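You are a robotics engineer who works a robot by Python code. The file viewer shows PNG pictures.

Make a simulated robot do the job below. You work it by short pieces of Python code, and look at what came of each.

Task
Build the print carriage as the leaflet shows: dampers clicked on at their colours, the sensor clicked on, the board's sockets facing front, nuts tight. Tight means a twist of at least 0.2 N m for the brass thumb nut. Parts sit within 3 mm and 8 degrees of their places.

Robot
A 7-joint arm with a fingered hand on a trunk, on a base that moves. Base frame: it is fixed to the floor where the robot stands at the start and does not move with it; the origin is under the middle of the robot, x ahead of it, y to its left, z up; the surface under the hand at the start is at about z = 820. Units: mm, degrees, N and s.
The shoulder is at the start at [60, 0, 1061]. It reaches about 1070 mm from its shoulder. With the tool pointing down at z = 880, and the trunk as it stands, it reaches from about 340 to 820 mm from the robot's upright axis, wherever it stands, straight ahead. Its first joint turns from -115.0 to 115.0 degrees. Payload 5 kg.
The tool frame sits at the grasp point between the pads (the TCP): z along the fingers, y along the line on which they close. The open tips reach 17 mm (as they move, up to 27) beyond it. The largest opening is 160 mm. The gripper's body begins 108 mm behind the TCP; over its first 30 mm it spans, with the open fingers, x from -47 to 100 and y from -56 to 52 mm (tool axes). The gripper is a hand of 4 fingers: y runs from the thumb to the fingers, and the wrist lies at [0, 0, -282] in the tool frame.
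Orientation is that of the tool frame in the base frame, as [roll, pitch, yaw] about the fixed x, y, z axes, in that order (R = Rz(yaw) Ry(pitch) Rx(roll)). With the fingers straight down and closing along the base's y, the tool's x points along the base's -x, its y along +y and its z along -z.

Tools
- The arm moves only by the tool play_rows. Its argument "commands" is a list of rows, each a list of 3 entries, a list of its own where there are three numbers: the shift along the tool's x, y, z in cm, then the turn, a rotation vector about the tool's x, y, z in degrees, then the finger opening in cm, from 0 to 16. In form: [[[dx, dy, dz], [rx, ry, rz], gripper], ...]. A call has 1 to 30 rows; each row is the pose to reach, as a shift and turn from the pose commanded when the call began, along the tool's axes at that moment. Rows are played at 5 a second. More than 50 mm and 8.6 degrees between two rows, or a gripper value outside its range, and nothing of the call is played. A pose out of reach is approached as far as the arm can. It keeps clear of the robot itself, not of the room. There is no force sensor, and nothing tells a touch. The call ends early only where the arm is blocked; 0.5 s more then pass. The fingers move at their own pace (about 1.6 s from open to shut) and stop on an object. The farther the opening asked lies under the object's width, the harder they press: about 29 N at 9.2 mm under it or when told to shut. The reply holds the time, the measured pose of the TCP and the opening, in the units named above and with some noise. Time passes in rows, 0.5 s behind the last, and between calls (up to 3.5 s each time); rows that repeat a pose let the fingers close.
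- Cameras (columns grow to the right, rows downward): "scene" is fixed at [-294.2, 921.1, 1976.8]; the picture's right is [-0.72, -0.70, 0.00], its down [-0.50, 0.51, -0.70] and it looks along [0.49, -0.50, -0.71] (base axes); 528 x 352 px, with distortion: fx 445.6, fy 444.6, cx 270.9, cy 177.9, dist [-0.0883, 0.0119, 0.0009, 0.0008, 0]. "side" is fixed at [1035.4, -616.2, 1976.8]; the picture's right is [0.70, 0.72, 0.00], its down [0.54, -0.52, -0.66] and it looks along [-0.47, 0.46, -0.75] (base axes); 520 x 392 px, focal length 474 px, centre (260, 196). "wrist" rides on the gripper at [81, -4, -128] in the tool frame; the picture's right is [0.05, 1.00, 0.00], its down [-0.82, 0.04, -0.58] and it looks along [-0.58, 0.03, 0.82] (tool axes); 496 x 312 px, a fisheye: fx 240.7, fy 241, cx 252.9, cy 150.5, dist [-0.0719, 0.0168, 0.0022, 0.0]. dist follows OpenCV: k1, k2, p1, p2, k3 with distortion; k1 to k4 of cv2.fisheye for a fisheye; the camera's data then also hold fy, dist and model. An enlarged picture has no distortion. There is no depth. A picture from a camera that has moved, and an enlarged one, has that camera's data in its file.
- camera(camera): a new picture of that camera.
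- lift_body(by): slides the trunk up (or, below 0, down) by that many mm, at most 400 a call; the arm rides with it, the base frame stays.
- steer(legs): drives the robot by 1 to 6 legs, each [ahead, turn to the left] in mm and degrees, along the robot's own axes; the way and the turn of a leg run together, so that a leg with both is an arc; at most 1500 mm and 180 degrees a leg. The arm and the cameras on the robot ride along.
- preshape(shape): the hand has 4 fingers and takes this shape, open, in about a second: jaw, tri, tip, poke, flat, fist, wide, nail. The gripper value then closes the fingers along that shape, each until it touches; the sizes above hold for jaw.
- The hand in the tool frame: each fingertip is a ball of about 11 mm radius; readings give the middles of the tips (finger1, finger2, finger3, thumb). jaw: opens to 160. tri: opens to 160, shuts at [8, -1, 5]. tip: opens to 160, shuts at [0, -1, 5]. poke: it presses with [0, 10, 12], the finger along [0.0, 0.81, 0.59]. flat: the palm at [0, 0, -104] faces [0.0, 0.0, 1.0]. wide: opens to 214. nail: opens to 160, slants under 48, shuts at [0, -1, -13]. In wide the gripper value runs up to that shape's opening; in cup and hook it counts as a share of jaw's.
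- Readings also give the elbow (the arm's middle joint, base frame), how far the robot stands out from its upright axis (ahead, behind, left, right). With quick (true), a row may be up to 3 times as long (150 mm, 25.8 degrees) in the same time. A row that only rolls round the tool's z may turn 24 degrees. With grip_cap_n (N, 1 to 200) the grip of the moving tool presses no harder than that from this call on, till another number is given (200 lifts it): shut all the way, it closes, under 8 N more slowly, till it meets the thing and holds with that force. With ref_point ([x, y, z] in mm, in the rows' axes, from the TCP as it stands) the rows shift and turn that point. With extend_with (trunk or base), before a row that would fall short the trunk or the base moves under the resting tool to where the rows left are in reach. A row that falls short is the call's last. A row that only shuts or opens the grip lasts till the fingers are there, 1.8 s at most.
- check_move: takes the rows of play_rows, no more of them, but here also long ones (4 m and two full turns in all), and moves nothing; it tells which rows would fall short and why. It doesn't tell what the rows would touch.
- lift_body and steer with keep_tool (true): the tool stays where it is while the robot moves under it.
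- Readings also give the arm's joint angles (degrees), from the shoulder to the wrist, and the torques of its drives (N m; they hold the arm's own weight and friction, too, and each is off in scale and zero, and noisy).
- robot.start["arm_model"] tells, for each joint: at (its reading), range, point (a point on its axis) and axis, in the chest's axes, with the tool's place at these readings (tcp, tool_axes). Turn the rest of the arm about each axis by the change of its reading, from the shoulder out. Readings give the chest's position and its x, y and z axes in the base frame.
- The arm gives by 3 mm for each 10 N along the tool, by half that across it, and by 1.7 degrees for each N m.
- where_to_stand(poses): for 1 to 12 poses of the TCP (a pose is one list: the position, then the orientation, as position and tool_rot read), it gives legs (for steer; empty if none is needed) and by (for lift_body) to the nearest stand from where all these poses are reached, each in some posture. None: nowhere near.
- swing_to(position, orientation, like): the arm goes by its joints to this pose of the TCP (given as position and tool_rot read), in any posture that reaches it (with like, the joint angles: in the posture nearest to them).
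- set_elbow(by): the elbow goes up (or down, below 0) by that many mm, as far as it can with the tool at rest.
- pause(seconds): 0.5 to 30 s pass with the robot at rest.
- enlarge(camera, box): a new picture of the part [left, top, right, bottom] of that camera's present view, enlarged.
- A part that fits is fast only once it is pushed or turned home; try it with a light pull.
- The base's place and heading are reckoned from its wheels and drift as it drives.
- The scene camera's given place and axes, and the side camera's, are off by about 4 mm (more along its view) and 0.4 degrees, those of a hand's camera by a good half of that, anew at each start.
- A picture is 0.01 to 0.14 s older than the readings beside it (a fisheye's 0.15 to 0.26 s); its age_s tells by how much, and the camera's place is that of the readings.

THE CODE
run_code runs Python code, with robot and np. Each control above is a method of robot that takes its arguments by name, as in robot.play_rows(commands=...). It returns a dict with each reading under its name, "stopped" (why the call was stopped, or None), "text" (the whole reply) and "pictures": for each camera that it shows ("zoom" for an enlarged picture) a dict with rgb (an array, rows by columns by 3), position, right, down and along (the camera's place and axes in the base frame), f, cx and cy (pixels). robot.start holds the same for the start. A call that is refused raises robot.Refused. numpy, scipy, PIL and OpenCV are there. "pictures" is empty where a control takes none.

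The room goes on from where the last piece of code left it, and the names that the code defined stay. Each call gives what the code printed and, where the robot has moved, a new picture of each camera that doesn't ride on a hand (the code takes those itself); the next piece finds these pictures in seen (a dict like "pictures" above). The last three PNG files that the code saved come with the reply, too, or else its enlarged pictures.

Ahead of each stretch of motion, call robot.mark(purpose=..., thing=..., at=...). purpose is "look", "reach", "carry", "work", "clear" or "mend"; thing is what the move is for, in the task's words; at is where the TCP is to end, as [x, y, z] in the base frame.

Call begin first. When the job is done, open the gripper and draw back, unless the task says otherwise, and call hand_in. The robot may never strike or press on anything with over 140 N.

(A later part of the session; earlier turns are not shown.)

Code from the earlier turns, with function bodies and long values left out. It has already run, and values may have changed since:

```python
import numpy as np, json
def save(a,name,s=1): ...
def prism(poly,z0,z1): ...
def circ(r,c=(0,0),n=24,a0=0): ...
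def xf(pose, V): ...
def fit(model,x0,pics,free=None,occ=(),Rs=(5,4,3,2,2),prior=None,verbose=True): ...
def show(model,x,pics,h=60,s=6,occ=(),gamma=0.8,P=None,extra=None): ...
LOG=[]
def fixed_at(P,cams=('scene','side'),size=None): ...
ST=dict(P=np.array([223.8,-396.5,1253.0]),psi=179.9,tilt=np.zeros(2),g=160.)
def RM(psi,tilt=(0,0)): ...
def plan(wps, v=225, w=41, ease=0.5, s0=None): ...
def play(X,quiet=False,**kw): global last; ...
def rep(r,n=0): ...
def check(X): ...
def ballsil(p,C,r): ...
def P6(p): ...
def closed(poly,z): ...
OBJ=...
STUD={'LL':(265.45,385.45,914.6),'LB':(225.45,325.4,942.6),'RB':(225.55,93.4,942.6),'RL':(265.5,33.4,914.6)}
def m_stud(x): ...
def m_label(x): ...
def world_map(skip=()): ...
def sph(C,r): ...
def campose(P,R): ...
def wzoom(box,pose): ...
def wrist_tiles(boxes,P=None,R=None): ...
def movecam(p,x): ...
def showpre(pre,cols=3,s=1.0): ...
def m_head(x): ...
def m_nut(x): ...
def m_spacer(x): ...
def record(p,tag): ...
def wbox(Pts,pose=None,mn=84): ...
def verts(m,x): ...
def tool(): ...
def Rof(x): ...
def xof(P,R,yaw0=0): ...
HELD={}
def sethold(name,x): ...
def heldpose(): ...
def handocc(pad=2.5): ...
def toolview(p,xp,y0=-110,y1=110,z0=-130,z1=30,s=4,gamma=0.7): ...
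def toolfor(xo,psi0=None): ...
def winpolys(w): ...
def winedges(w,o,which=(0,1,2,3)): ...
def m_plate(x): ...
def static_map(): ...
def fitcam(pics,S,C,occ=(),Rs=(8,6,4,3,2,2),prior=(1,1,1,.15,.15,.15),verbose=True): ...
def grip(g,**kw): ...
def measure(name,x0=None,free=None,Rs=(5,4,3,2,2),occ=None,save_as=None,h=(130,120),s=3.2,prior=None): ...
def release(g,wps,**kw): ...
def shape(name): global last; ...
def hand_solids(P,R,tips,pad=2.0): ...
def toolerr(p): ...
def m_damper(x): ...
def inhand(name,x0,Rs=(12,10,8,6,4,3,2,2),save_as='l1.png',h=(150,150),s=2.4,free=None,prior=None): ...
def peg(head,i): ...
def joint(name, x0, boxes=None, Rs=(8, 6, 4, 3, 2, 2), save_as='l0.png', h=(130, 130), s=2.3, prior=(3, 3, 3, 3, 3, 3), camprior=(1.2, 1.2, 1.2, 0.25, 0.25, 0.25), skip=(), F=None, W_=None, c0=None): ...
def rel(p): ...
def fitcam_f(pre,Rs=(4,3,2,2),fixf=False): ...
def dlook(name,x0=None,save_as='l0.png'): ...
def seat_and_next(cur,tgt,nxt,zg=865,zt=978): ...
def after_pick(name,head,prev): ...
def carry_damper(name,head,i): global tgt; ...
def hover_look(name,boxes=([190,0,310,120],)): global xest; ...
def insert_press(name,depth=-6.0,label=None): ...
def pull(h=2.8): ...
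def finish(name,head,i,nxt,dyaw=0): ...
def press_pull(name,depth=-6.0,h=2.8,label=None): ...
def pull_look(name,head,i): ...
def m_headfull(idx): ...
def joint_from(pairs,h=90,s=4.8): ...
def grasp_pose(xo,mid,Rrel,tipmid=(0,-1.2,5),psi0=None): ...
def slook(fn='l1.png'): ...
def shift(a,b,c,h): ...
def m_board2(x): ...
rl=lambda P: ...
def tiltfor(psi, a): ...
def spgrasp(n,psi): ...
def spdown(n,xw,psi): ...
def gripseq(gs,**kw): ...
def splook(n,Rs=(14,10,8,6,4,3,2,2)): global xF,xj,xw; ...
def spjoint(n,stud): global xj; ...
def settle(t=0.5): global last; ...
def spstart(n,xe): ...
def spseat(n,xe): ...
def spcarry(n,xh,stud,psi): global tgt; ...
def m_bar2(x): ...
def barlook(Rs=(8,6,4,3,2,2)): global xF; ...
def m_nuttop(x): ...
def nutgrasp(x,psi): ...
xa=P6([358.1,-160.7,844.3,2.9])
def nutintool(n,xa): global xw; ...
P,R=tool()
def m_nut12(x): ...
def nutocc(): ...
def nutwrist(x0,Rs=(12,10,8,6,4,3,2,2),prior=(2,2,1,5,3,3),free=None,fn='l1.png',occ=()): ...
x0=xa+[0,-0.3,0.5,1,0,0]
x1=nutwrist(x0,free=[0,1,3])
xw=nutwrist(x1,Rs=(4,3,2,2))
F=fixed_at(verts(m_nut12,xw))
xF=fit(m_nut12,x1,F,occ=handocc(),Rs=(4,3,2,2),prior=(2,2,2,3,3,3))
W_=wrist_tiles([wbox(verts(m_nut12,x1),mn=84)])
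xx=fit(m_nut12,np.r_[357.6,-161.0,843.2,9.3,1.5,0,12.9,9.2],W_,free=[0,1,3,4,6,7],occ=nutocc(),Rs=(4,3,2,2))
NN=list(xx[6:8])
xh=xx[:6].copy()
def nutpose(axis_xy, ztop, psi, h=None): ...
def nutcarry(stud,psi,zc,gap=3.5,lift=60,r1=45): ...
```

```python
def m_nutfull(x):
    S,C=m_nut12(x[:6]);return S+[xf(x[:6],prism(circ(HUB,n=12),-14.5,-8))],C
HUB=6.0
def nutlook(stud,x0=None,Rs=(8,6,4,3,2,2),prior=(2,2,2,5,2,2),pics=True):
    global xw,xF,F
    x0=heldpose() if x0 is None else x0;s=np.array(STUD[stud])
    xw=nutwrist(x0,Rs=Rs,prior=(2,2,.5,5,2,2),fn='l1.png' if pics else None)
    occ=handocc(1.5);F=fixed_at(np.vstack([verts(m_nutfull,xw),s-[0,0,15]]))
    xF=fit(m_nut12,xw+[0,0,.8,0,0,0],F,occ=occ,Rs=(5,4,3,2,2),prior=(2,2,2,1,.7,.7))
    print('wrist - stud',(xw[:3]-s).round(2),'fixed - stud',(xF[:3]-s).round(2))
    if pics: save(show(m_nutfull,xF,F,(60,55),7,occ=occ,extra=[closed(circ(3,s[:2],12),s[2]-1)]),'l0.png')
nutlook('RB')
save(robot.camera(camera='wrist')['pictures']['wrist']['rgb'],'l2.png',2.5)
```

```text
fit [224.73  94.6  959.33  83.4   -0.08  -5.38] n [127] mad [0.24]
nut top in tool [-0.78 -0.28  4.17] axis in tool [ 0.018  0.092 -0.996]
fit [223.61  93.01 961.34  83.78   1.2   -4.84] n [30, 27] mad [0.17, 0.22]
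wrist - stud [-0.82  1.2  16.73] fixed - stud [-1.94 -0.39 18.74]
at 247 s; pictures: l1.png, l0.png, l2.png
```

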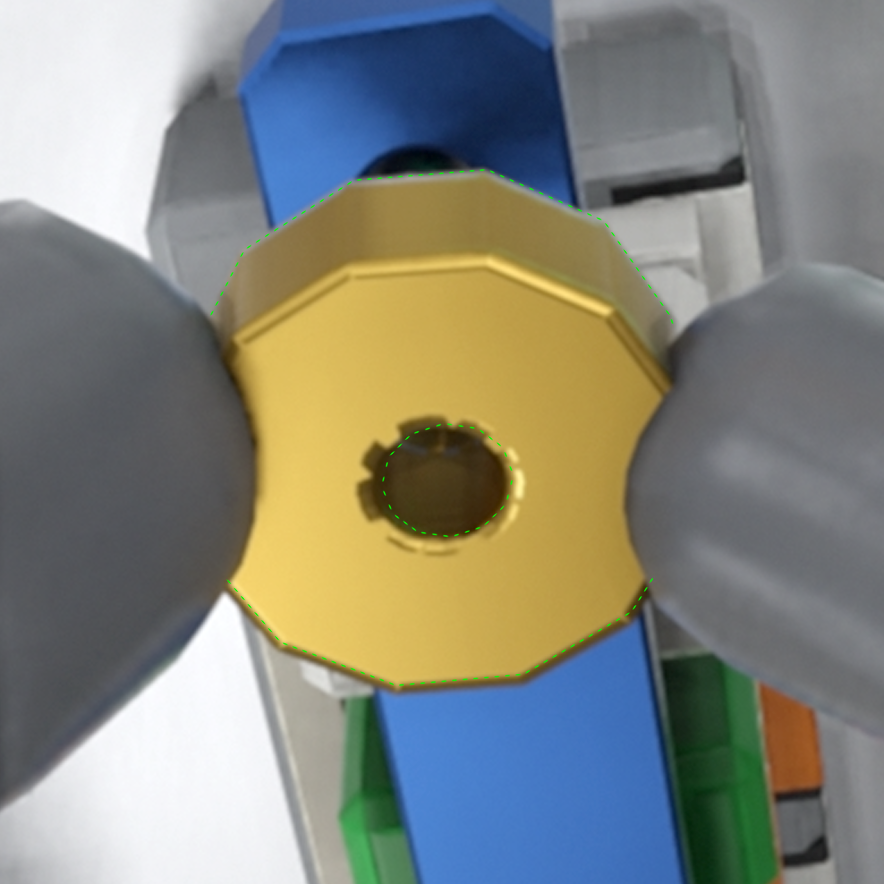

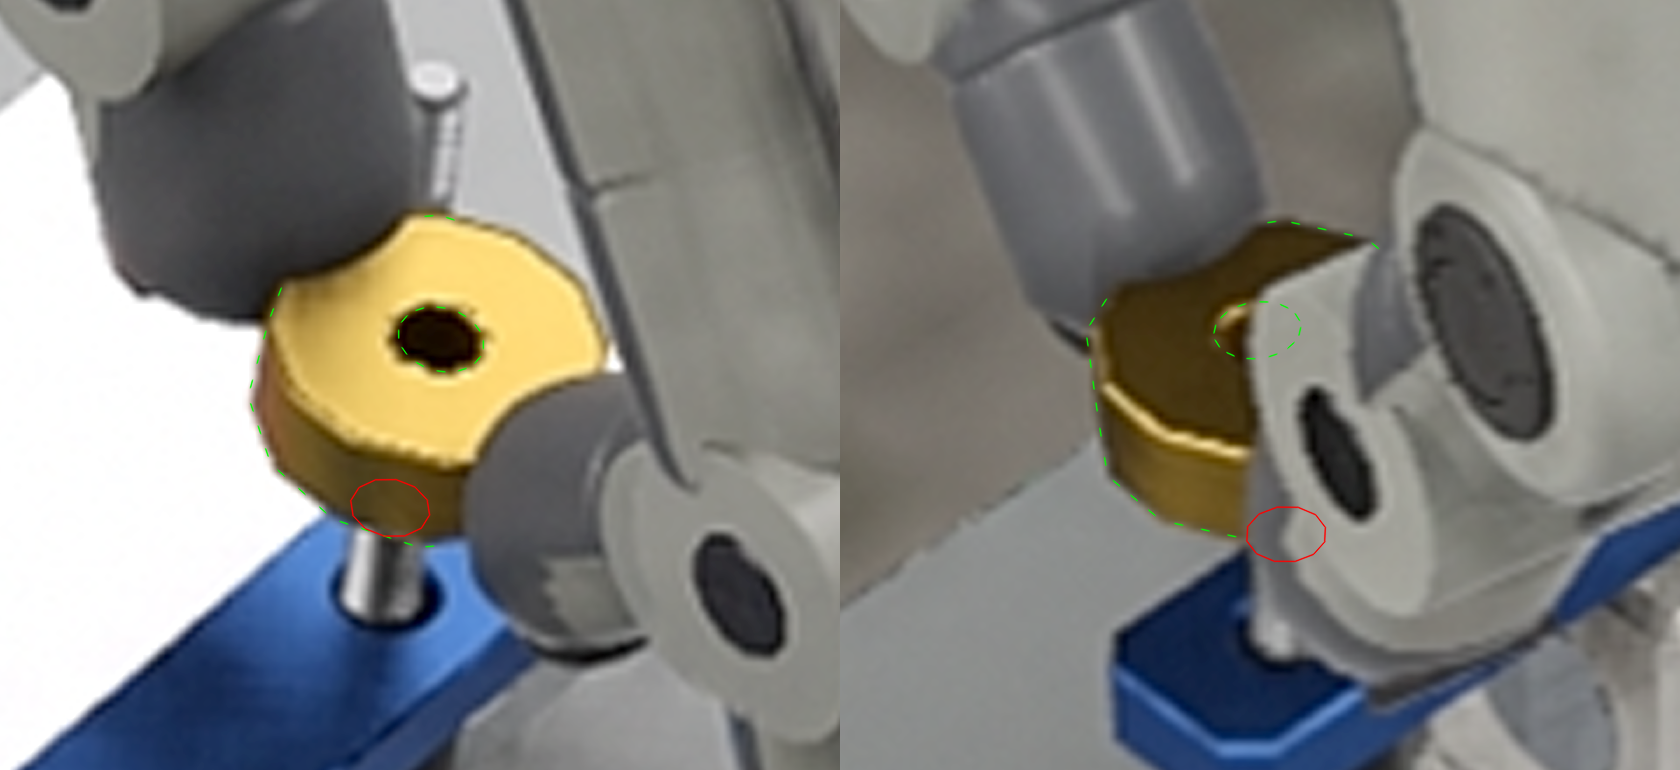

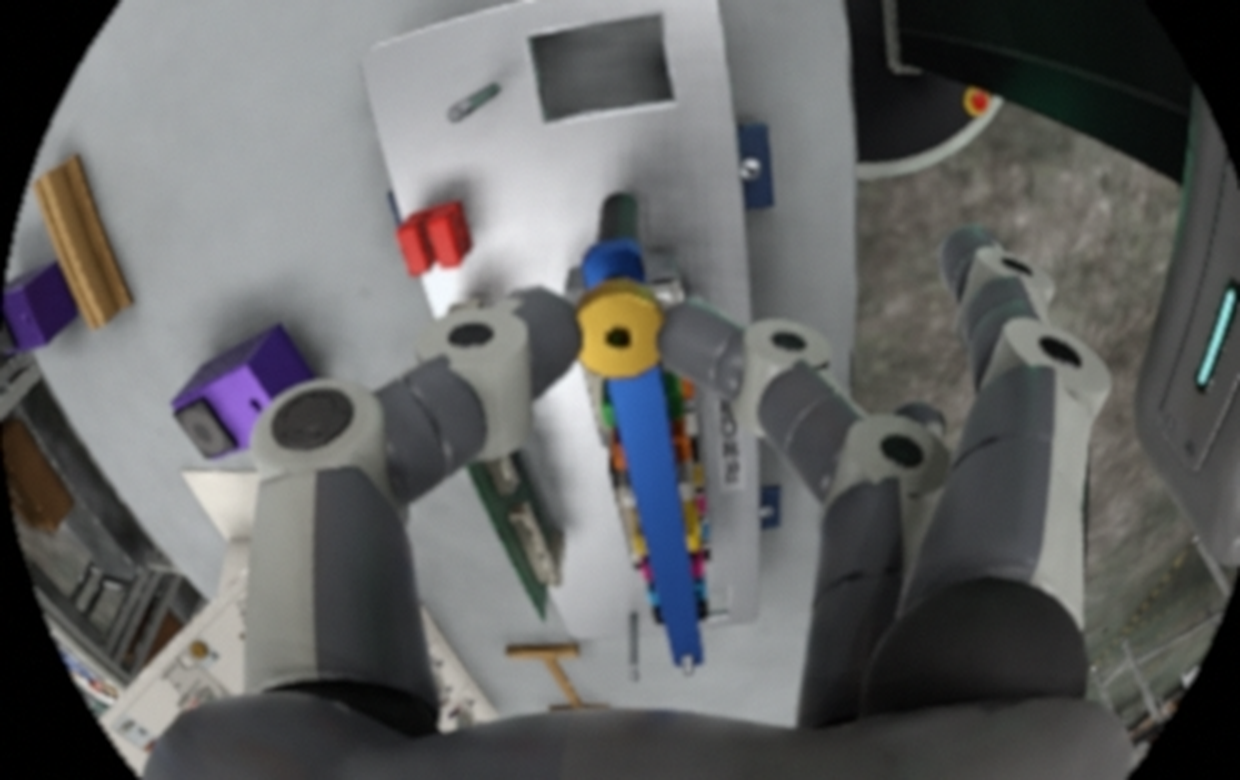

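```python
xe=xF.copy();xe[4]=0.6;xe[5]=-5.0;sethold('nutA',xe)
s=np.array(STUD['RB']);yaw=xe[3]
def ntgt(depth,dyaw=0): return toolfor(P6([s[0],s[1],s[2]+14.6-depth,yaw+dyaw]),psi0=ST['psi']+dyaw)
X=plan([dict(ntgt(-1.5),v=12,r=0.7),dict(ntgt(3.0),v=12)],ease=0.2,w=14);X=np.vstack([X,X[-1:]]);print(X.round(1))
robot.mark(purpose='work',thing='brass thumb nut',at=rl(ntgt(10)['P']))
if check(X): play(X)
nutlook('RB')
```

```text
[[224.8  94.  962.9 258.   -0.1   1.2  14.5]
 [225.9  94.2 961.5 258.   -0.4   3.7  14.5]
 [226.4  94.3 959.5 258.   -0.6   5.   14.5]
 [226.4  94.3 957.3 258.   -0.6   5.   14.5]
 [226.4  94.3 956.3 258.   -0.6   5.   14.5]
 [226.4  94.3 956.3 258.   -0.6   5.   14.5]]
6 every row is in reach
rows 6 t 248.4 cmd [226.4  94.3 956.3] psi 258.0 g 14.5 | read-cmd [0.8 0.3 0.8] rot [0.13 0.01 0.23] grip 20.3
  tips [[30.5, 94.5, 4.0], [-0.4, 18.9, 6.6], [-29.5, 95.2, 5.2], [0.0, -21.5, 3.5]] 
  q [45.5, 7.4, 65.0, 140.2, -21.0, 48.8, -155.3] tau [0.15, -7.04, 0.57, -7.46, 0.14, 0.12, -0.07] cz 1145.8
fit [226.88  94.68 952.55  84.74  -1.9    3.12] n [131] mad [0.18]
nut top in tool [-0.57 -0.67  3.67] axis in tool [-0.015  0.037 -0.999]
fit [225.81  93.75 953.94  84.59   1.35   3.35] n [22, 34] mad [0.35, 0.3]
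wrist - stud [1.33 1.28 9.95] fixed - stud [ 0.26  0.35 11.34]
at 248 s; pictures: scene, side, l1.png, l0.png
```

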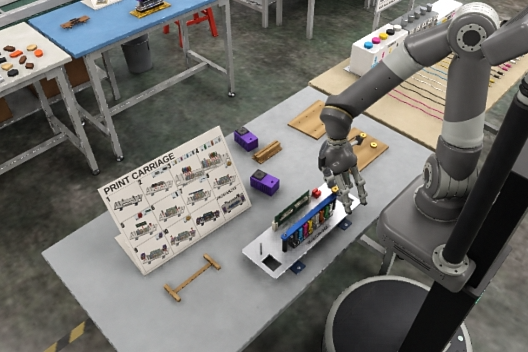

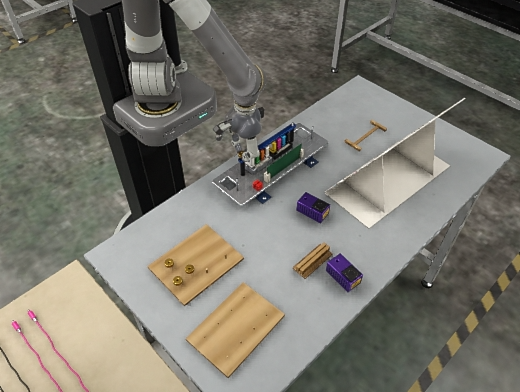

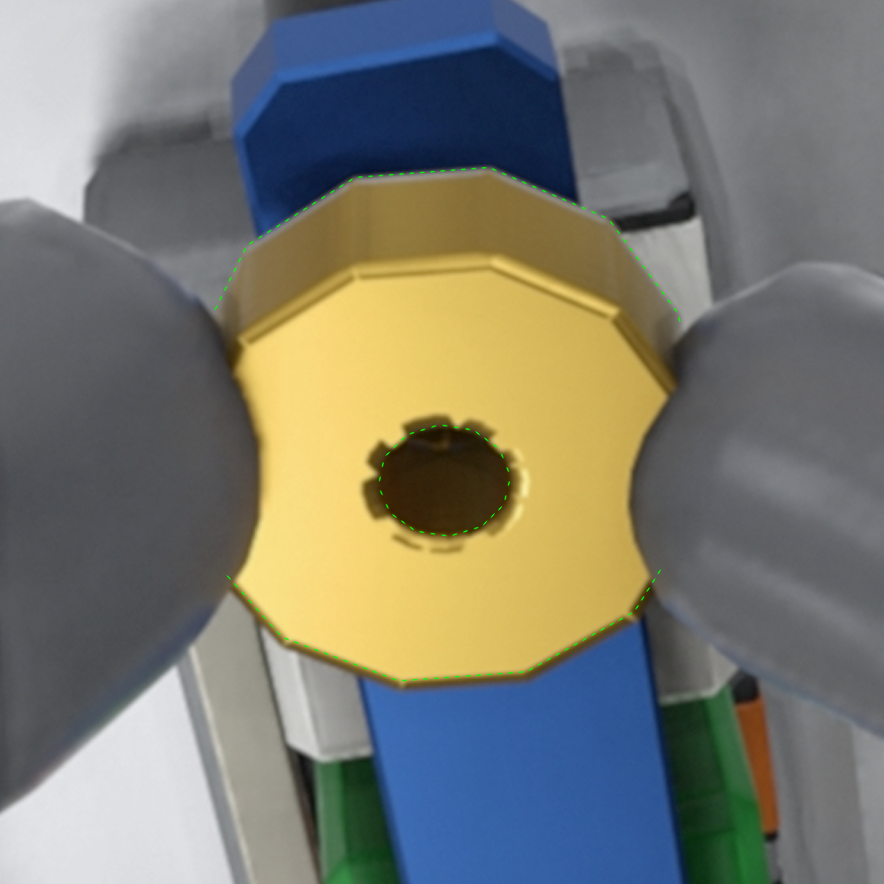

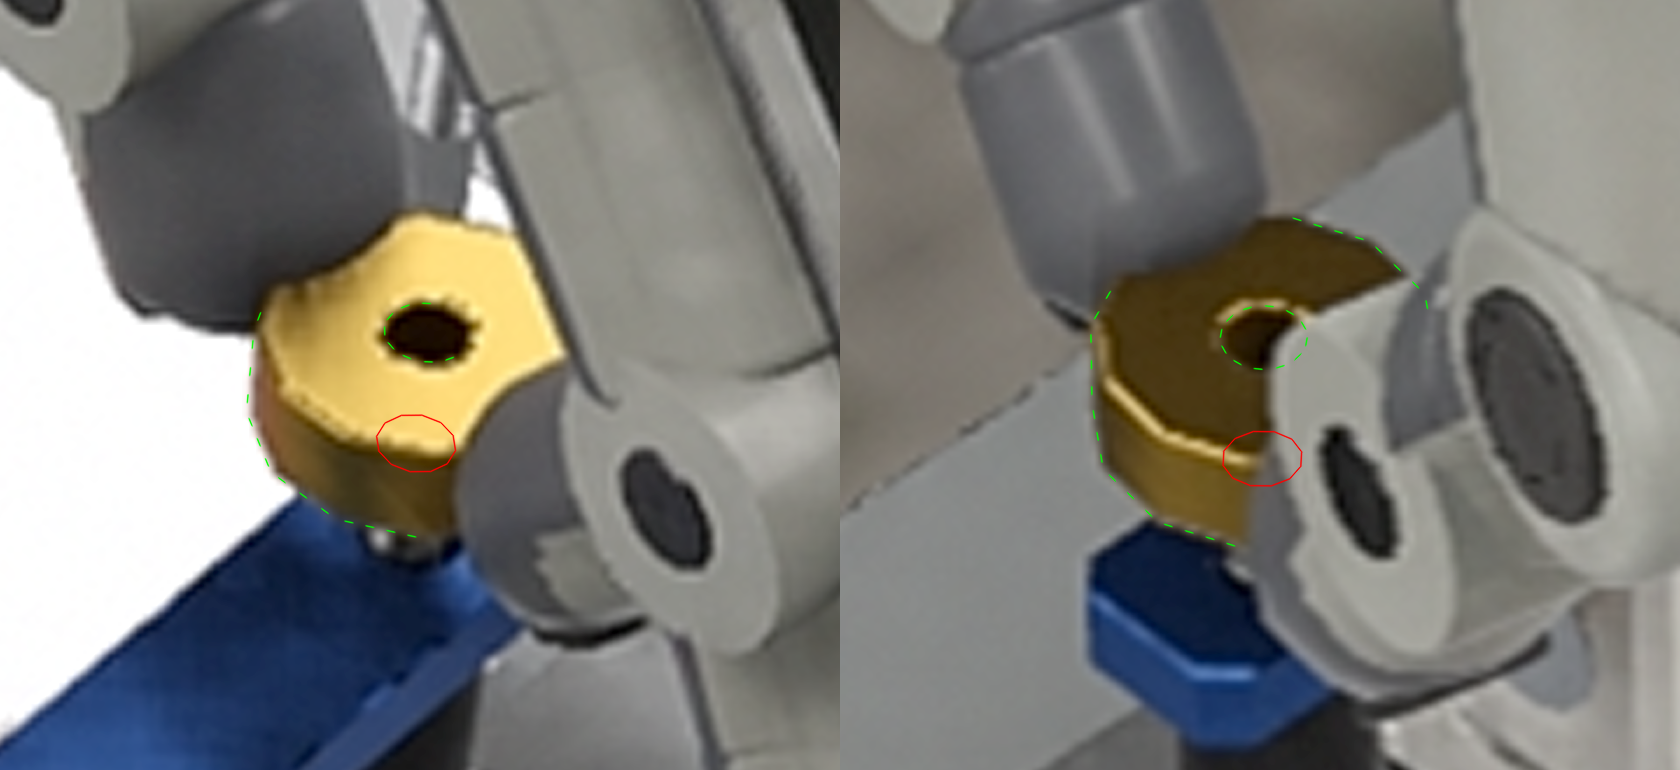

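```python
def m_nuto(x): return m_nut12(x)[0],[]
def nutwrist(x0,Rs=(8,6,4,3,2,2),prior=(2,2,.5,5,4,4),free=None,fn='l1.png',occ=(),W_=None):
    W_=W_ or wrist_tiles([wbox(verts(m_nut12,x0),mn=84)]);o=hand_solids(*tool(),last['fingertips'],pad=2.0)+list(occ)
    x=fit(m_nuto,x0,W_,occ=o,Rs=Rs,free=free,prior=prior)
    a=np.radians(15+30*np.arange(13));top=xf(x,np.c_[(NN[0]-.25)*np.cos(a),(NN[0]-.25)*np.sin(a),np.full(13,-.25)])
    if fn: save(show(m_nuto,x,W_,(130,130),3.4,occ=o,extra=[top,xf(x,closed(circ(3.3,n=12),0.0))]),fn)
    P,R=tool();print('nut top in tool',(R.T@(x[:3]-P)).round(2),'lean in tool (deg, to +x,+y)',np.degrees(R.T@Rof(x)[:,2])[:2].round(2))
    return x
x0=heldpose()
xw=nutwrist(x0);xw=nutwrist(xw)
x0[2]=ST['P'][2]-3.1;xw=nutwrist(x0,free=[0,1,3,4,5])
```

```text
fit [226.82  94.82 952.08  84.62  -0.68   2.47] n [93] mad [0.12]
nut top in tool [-0.7  -0.63  4.15] lean in tool (deg, to +x,+y) [0.45 2.49]
fit [226.82  94.82 952.05  84.64  -0.6    2.5 ] n [93] mad [0.12]
nut top in tool [-0.71 -0.63  4.18] lean in tool (deg, to +x,+y) [0.52 2.45]
fit [226.8   94.46 953.18  84.4   -3.13   2.38] n [92] mad [0.17]
nut top in tool [-0.32 -0.59  3.05] lean in tool (deg, to +x,+y) [-1.93  3.08]
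at 248 s; pictures: l1.png
```

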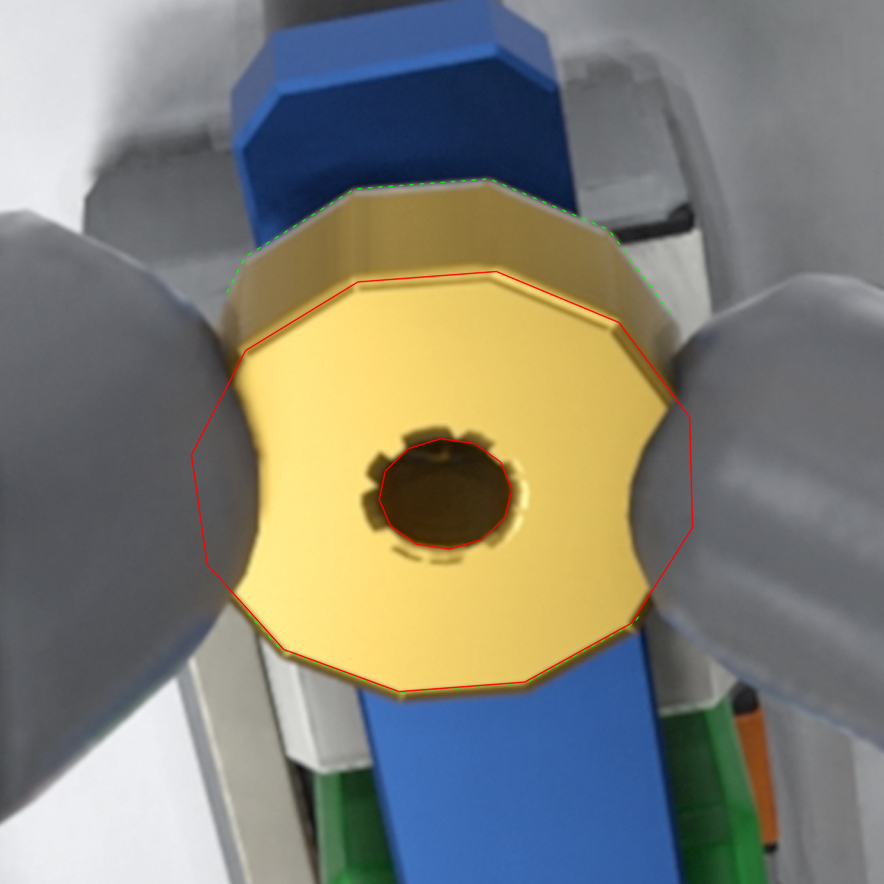

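```python
OFFN=np.array([-0.9,-0.5])   # world minus commanded, at this stud
P,R=tool();HELD.update(t=np.array([-0.2,-0.6,3.1]))
xe=xof(P+R@HELD['t'],Rof(xw),xw[3]);xe[4]=-0.6;xe[5]=2.5;sethold('nutA',xe)
ZOFF=xF[2]-xe[2];print(ZOFF)
def npose(ztop,psi,ref=(-0.2,-1.0)):
    R=RM(psi);P=np.r_[s[:2]-OFFN,0]-R@np.r_[ref,0];P[2]=ztop-ZOFF+HELD['t'][2]
    return dict(P=P,psi=psi,tilt=np.zeros(2))
X=plan([dict(npose(950.9,258),v=12)],ease=0.2,w=14);X=np.vstack([X,X[-1:]]);print(X.round(1))
if check(X): play(X)
def nutlook(stud,x0=None,pics=True):
    global xw,xF,F
    x0=heldpose() if x0 is None else x0;s=np.array(STUD[stud])
    xw=nutwrist(x0,fn='l1.png' if pics else None)
    occ=handocc(2.5);F=fixed_at(np.vstack([verts(m_nutfull,xw),s-[0,0,15]]))
    xF=fit(m_nut12,np.r_[s[:2],xw[2]+1.5,xw[3],0,0],F,occ=occ,Rs=(5,4,3,2,2),prior=(1,1,3,1,.7,.7))
    print('cmd z',round(heldpose()[2]+ZOFF,2),'fixed - stud',(xF[:3]-s).round(2),'top z',xF[2].round(2))
    if pics: save(show(m_nutfull,xF,F,(60,55),7,occ=occ,extra=[closed(circ(3,s[:2],12),s[2]-1)]),'l0.png')
nutlook('RB')
```

```text
0.8041607387312979
[[226.2  94.2 955.5 258.   -0.5   3.8  14.5]
 [225.7  94.  953.9 258.   -0.1   1.2  14.5]
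 [225.4  93.9 953.2 258.    0.    0.   14.5]
 [225.4  93.9 953.2 258.    0.    0.   14.5]]
4 every row is in reach
rows 4 t 249.4 cmd [225.4  93.9 953.2] psi 258.0 g 14.5 | read-cmd [0.6 1.  0.6] rot [ 0.1  -0.02  0.2 ] grip 20.3
  tips [[30.5, 94.5, 4.0], [-0.4, 18.9, 6.6], [-29.5, 95.2, 5.2], [0.0, -21.5, 3.5]] 
  q [48.6, 0.2, 66.9, 144.3, -10.9, 41.2, -160.5] tau [0.16, -3.42, -0.89, -8.15, 0.06, 0.15, -0.15] cz 1145.8
fit [225.97  93.28 951.48  84.63   1.    -2.58] n [93] mad [0.09]
nut top in tool [ 0.51 -0.66  1.71] lean in tool (deg, to +x,+y) [1.51 2.32]
fit [225.29  93.05 951.12  84.65   0.19  -0.21] n [27, 25] mad [0.27, 0.43]
cmd z 950.9 fixed - stud [-0.26 -0.35  8.52] top z 951.12
at 249 s; pictures: scene, side, l1.png, l0.png
```

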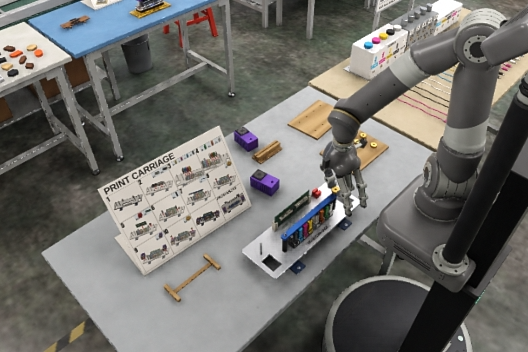

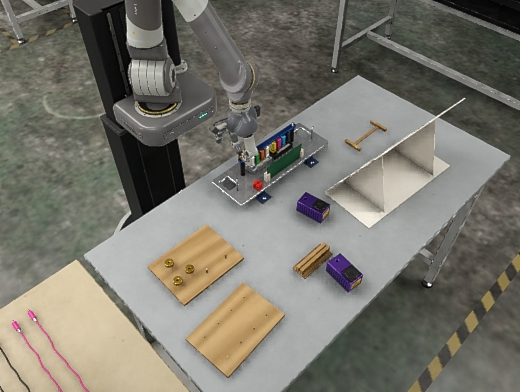

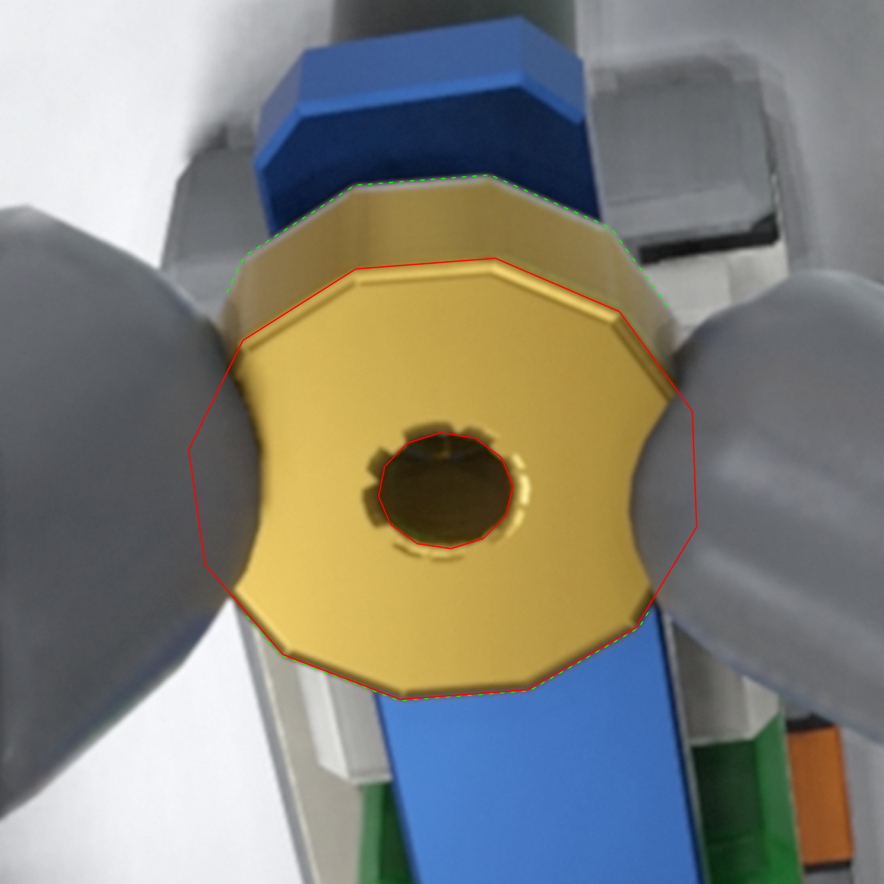

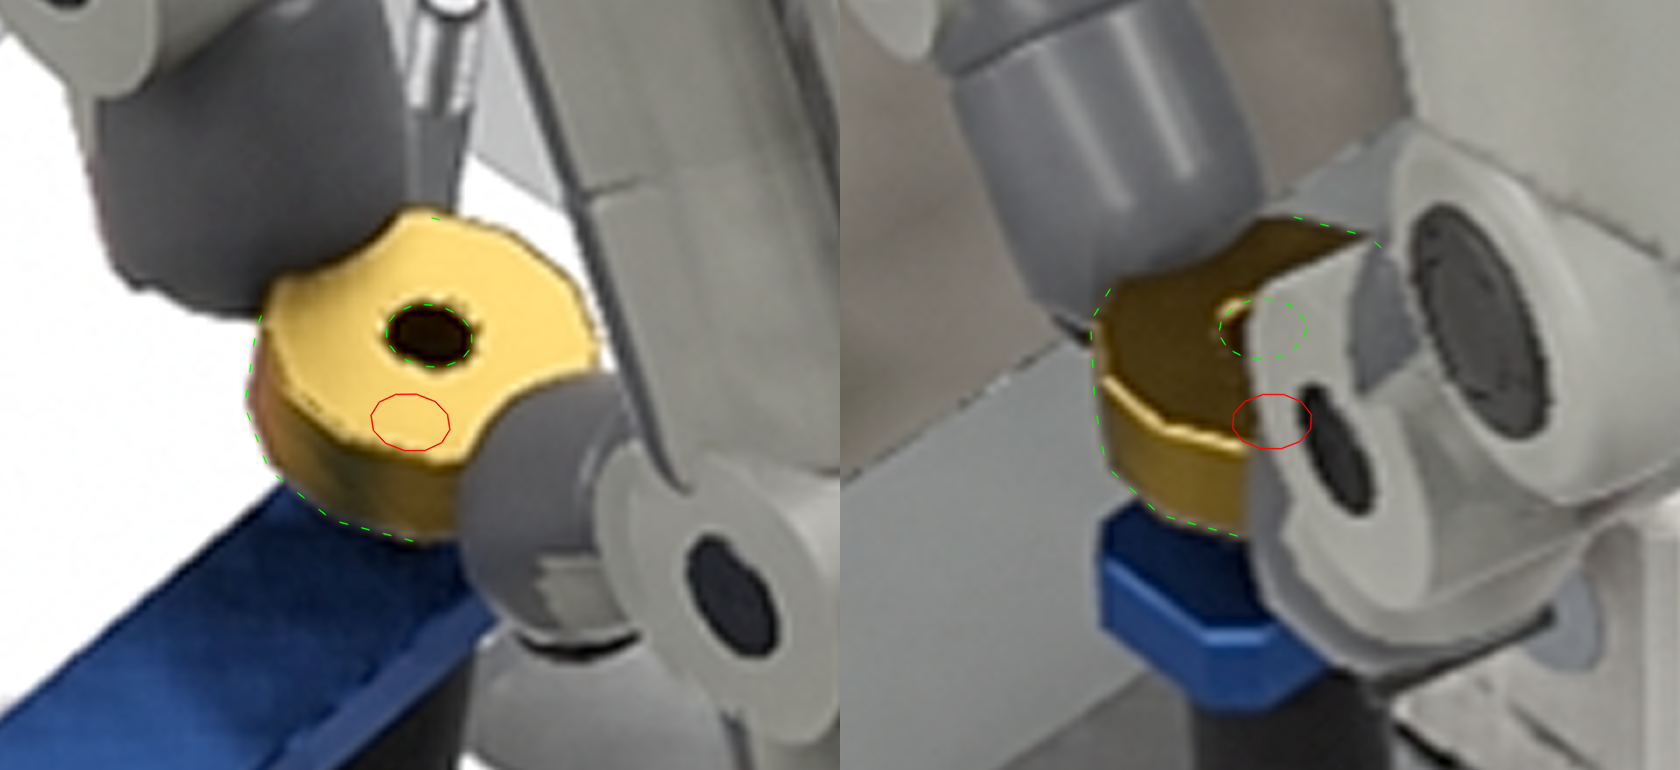

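```python
X=plan([dict(npose(947.9,258),v=12)],ease=0.2,w=14);X=np.vstack([X,X[-1:]])
if check(X): play(X)
nutlook('RB')
```

```text
4 every row is in reach
rows 4 t 250.3 cmd [225.4  93.9 950.2] psi 258.0 g 14.5 | read-cmd [0.6 0.8 1.7] rot [ 0.1  -0.02  0.2 ] grip 20.4
  tips [[30.5, 94.5, 4.0], [-0.4, 18.9, 6.6], [-29.5, 95.2, 5.2], [0.0, -21.5, 3.5]] 
  q [48.3, 1.3, 66.9, 144.3, -12.5, 40.9, -158.7] tau [-0.81, -2.87, 0.45, -6.41, 0.36, 0.08, -0.13] cz 1145.9
fit [226.32  94.55 946.09  84.63   0.73  -1.49] n [93] mad [0.14]
nut top in tool [-0.81 -0.74  4.1 ] lean in tool (deg, to +x,+y) [1.03 1.31]
fit [225.26  93.4  949.88  84.5    0.26  -0.1 ] n [25, 28] mad [0.13, 0.6]
cmd z 947.9 fixed - stud [-0.29  0.    7.28] top z 949.88
at 250 s; pictures: scene, side, l1.png, l0.png
```

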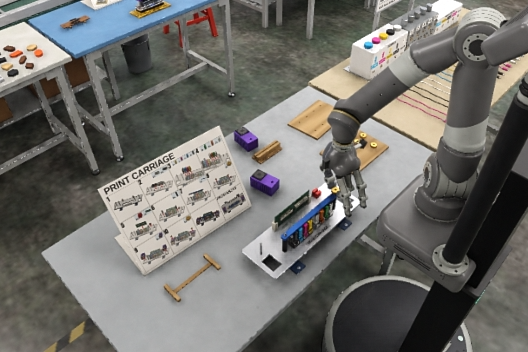

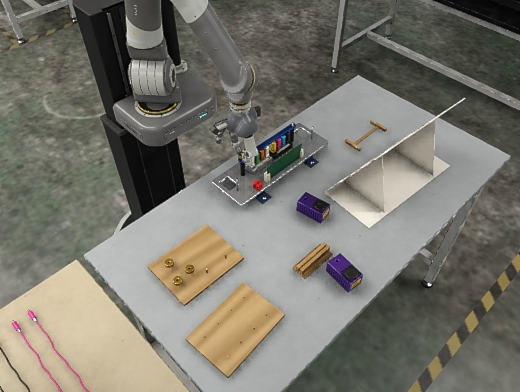

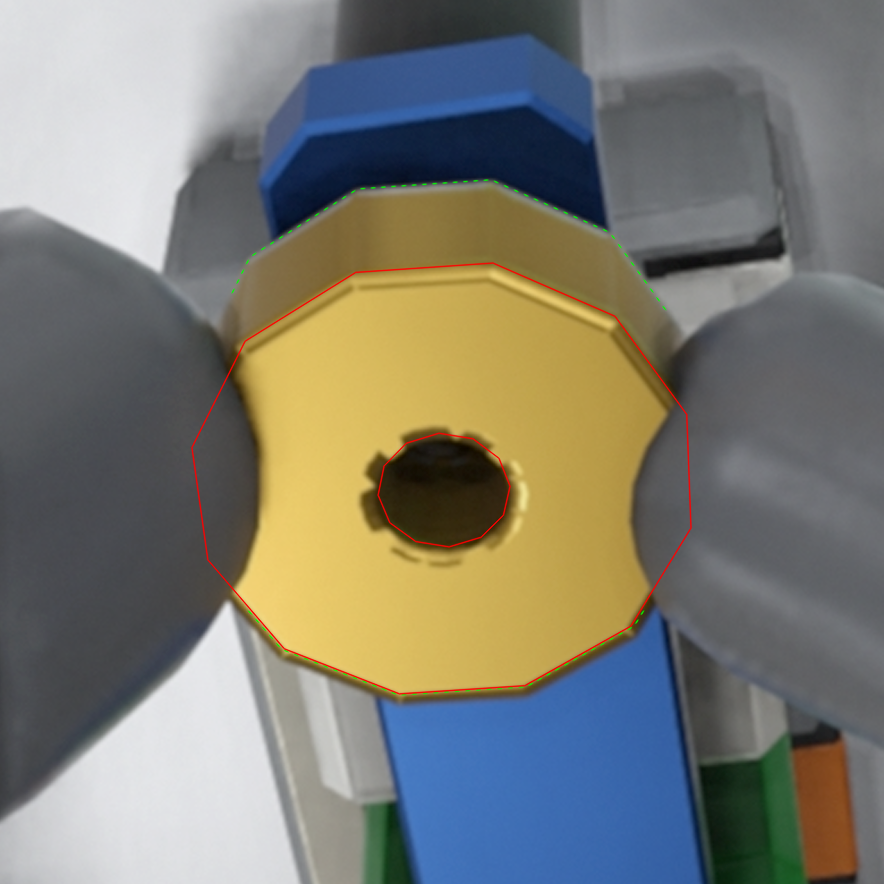

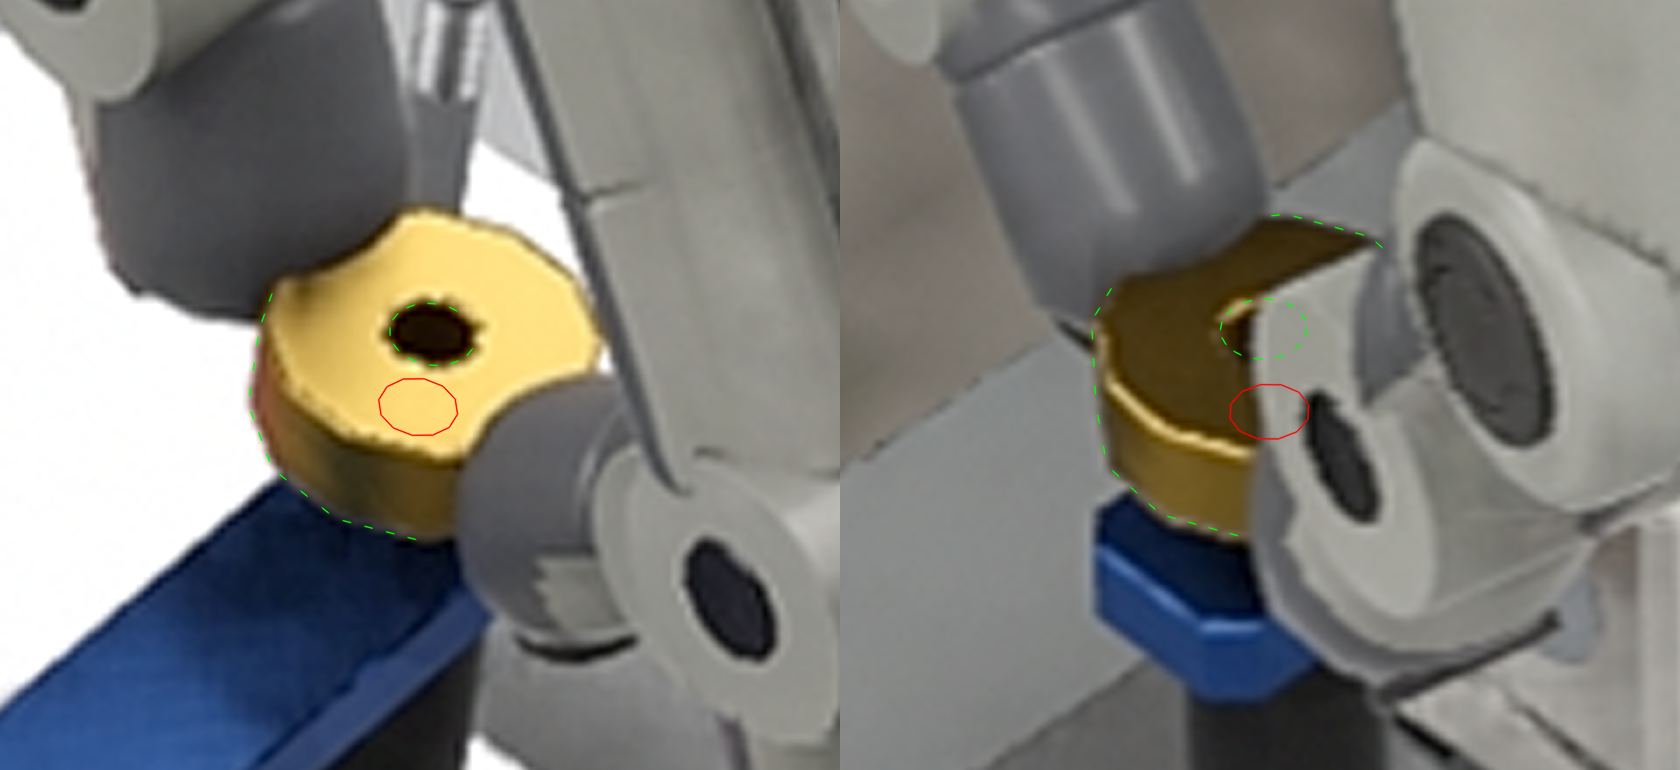

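```python
def ramp(A,vmax=22.,acc=8.):
    # cumulative angles of a smooth turn by A (>0)
    for n in range(1,200):
        v=np.minimum(np.minimum(acc*(np.arange(n)+.75),acc*(np.arange(n)[::-1]+.75)),vmax)
        if v.sum()>=A: return np.cumsum(v)/v.sum()*A
def rollrows(seq,ref=(-0.2,-1.0),quiet=False,**kw):
    # seq: rows of (clockwise turn, sink in mm, opening), counted from the present pose, about the vertical line through ref
    global last
    seq=np.array(seq,float);assert abs(ST['tilt']).max()<1e-6 and len(seq)<=30
    rows=[[[0.,0.,float(d)/10],[0.,0.,float(a)],float(g)/10] for a,d,g in seq]
    r=robot.play_rows(commands=rows,ref_point=[float(ref[0]),float(ref[1]),0.],**kw);last=r
    c=ST['P']+RM(ST['psi'])@np.r_[ref,0];a,d,g=seq[-1];psi=ST['psi']-a
    ST.update(P=c-RM(psi)@np.r_[ref,0]-[0,0,d],psi=psi,g=g)
    LOG.append((dict(ST),{k:v for k,v in r.items() if k!='pictures'}))
    if r['stopped']: print('STOPPED',r['text']);raise RuntimeError('stopped')
    if not quiet: rep(r,len(seq))
    return r
A=ramp(320);seq=[(a,0.6*a/320,14.5) for a in A];print(np.round(A))
t=robot.check_move(commands=[[[0,0,d/10],[0,0,float(a)],g/10] for a,d,g in seq]);print(t['text'].split('\n')[0])
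try: rollrows(seq)
except robot.Refused as e: print('refused',e)
```

```text
[  6.  20.  41.  63.  84. 106. 128. 149. 171. 192. 214. 236. 257. 279. 300. 314. 320.]
every row is in reach
rows 17 t 254.2 cmd [225.7  93.3 949.6] psi -62.0 g 14.5 | read-cmd [0.3 0.8 2.3] rot [ 0.22  0.01 -0.3 ] grip 20.1
  tips [[30.5, 94.5, 4.0], [-0.4, 18.9, 6.6], [-29.5, 95.2, 5.2], [0.5, -22.2, 4.1]] 
  q [25.3, 0.9, 43.6, 144.3, -11.3, 40.7, 160.6] tau [0.13, -6.55, -0.57, -7.45, 0.02, 0.02, -0.09] cz 1145.9
at 254 s; pictures: scene, side
```

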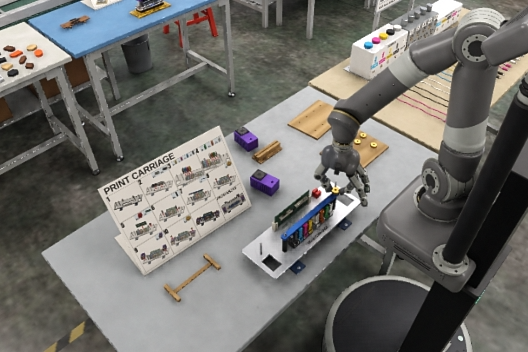

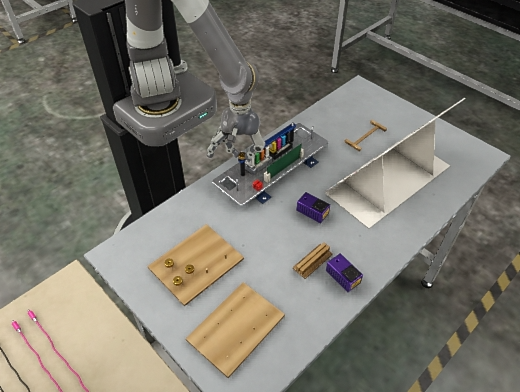

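```python
nutlook('RB')
print('yaw in hand change',round((xw[3]-heldpose()[3]+15)%30-15,2))
```

```text
fit [ 226.64   93.16  948.53 -234.79    1.36   -0.59] n [98] mad [0.07]
nut top in tool [ 0.54 -0.82  1.07] lean in tool (deg, to +x,+y) [0.92 1.16]
fit [ 225.66   93.2   948.86 -234.65   -0.15    0.58] n [39, 39] mad [0.41, 0.39]
cmd z 947.3 fixed - stud [ 0.11 -0.2   6.26] top z 948.86
yaw in hand change 0.82
at 254 s; pictures: l1.png, l0.png
```

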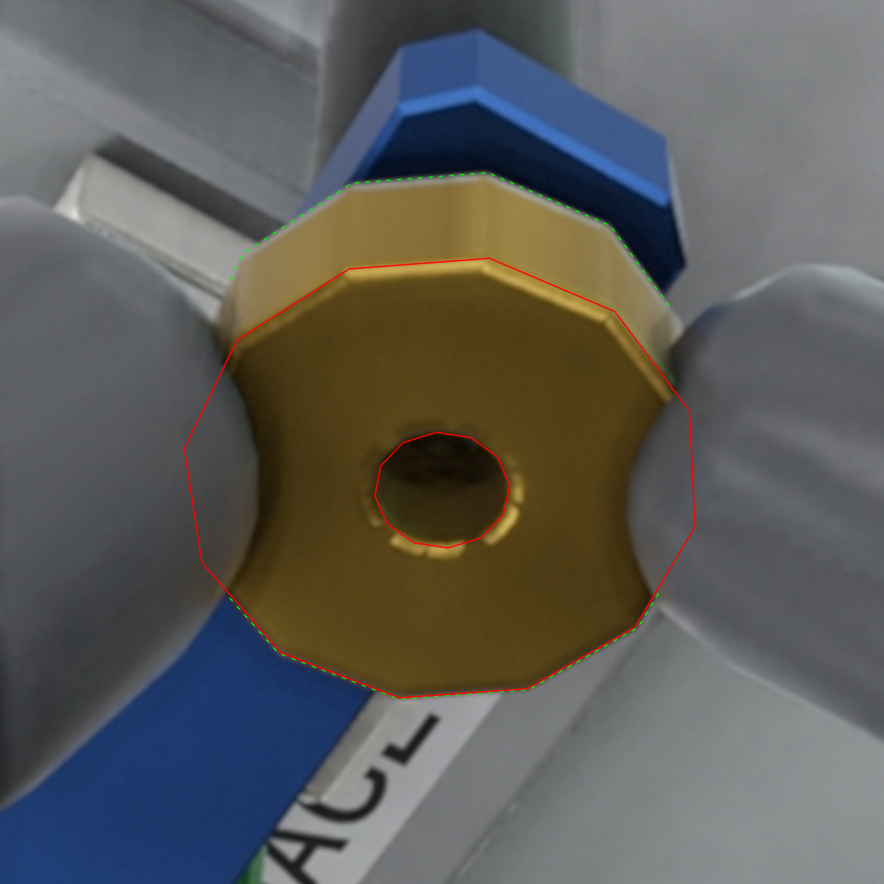

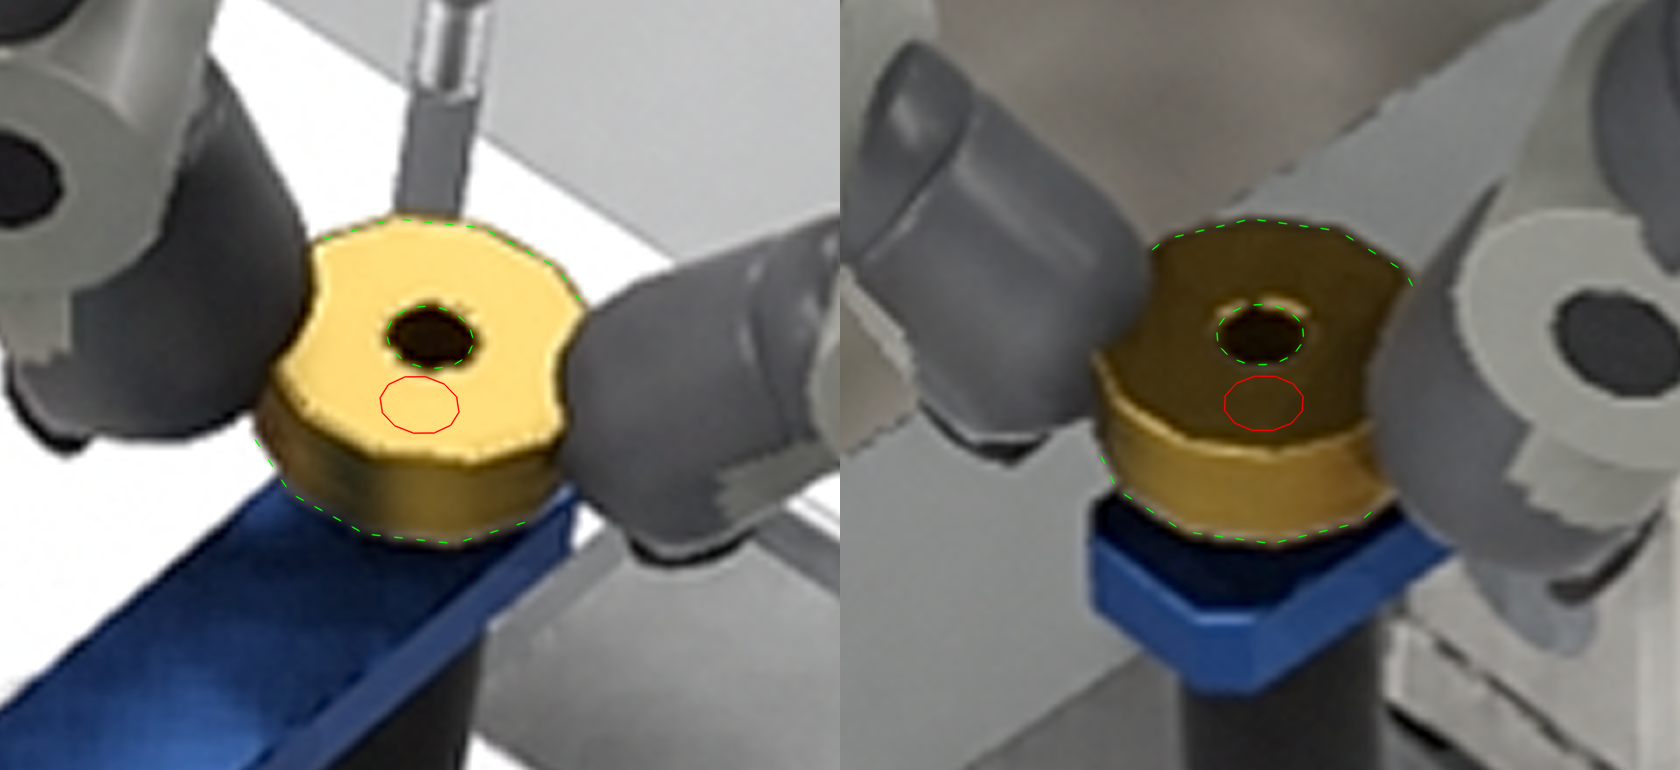

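```python
def windback(A,rise=0.,g=35,ref=(-0.2,-1.0)):
    B=ramp(A,23.5,12)
    rollrows([(0,0,g)]+[(-a,-rise*min(1,a/30),g) for a in B],ref,quiet=True)
def stroke(A,sink=0.,g=14.5,ref=(-0.2,-1.0),close=True,**kw):
    B=ramp(A,23,9)
    return rollrows(([(0,0,g)] if close else [])+[(a,sink*a/A,g) for a in B],ref,**kw)
windback(307.3,rise=1.0);rep(last)
stroke(314,sink=0.7,grip_cap_n=15)
xn0=xw.copy();x0=np.r_[xw[:2],ST['P'][2]-2.8,xw[3]-314,0,0];sethold('nutA',x0)
nutlook('RB');print('yaw lag',round((xw[3]-x0[3]+15)%30-15,2))
```

```text
rows 0 t 258.8 cmd [225.5  94.1 950.6] psi 245.3 g 35.0 | read-cmd [-0.3  0.7  0.8] rot [0.13 0.05 0.6 ] grip 36.4
  tips [[30.6, 124.6, -14.9], [-0.2, 27.9, 5.8], [-29.6, 121.6, -11.9], [-0.2, -30.1, 4.1]] 
  q [23.0, 0.7, 41.2, 144.4, -11.1, 40.6, -147.7] tau [0.65, -8.24, -0.9, -7.4, 0.11, -0.04, -0.06] cz 1145.8
rows 17 t 264.3 cmd [225.6  93.4 949.9] psi -68.7 g 14.5 | read-cmd [-0.4  0.8  0.9] rot [0.19 0.07 0.1 ] grip 21.2
  tips [[29.6, 98.3, 4.6], [0.4, 18.5, 5.9], [-30.1, 95.4, 5.3], [0.1, -23.2, 4.0]] 
  q [11.5, 0.8, 29.6, 144.3, -10.8, 40.7, 166.3] tau [0.21, -10.87, -0.52, -9.57, 0.05, -0.03, -0.09] cz 1145.8
fit [ 226.6    93.51  948.96 -550.16    1.62   -0.4 ] n [97] mad [0.08]
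nut top in tool [ 0.22 -1.    0.94] lean in tool (deg, to +x,+y) [1.36 0.96]
fit [ 225.62   93.19  947.97 -550.2    -0.      0.87] n [40, 38] mad [0.31, 0.42]
cmd z 947.9 fixed - stud [ 0.07 -0.21  5.37] top z 947.97
yaw lag -1.37
at 264 s; pictures: scene, side, l1.png, l0.png
```

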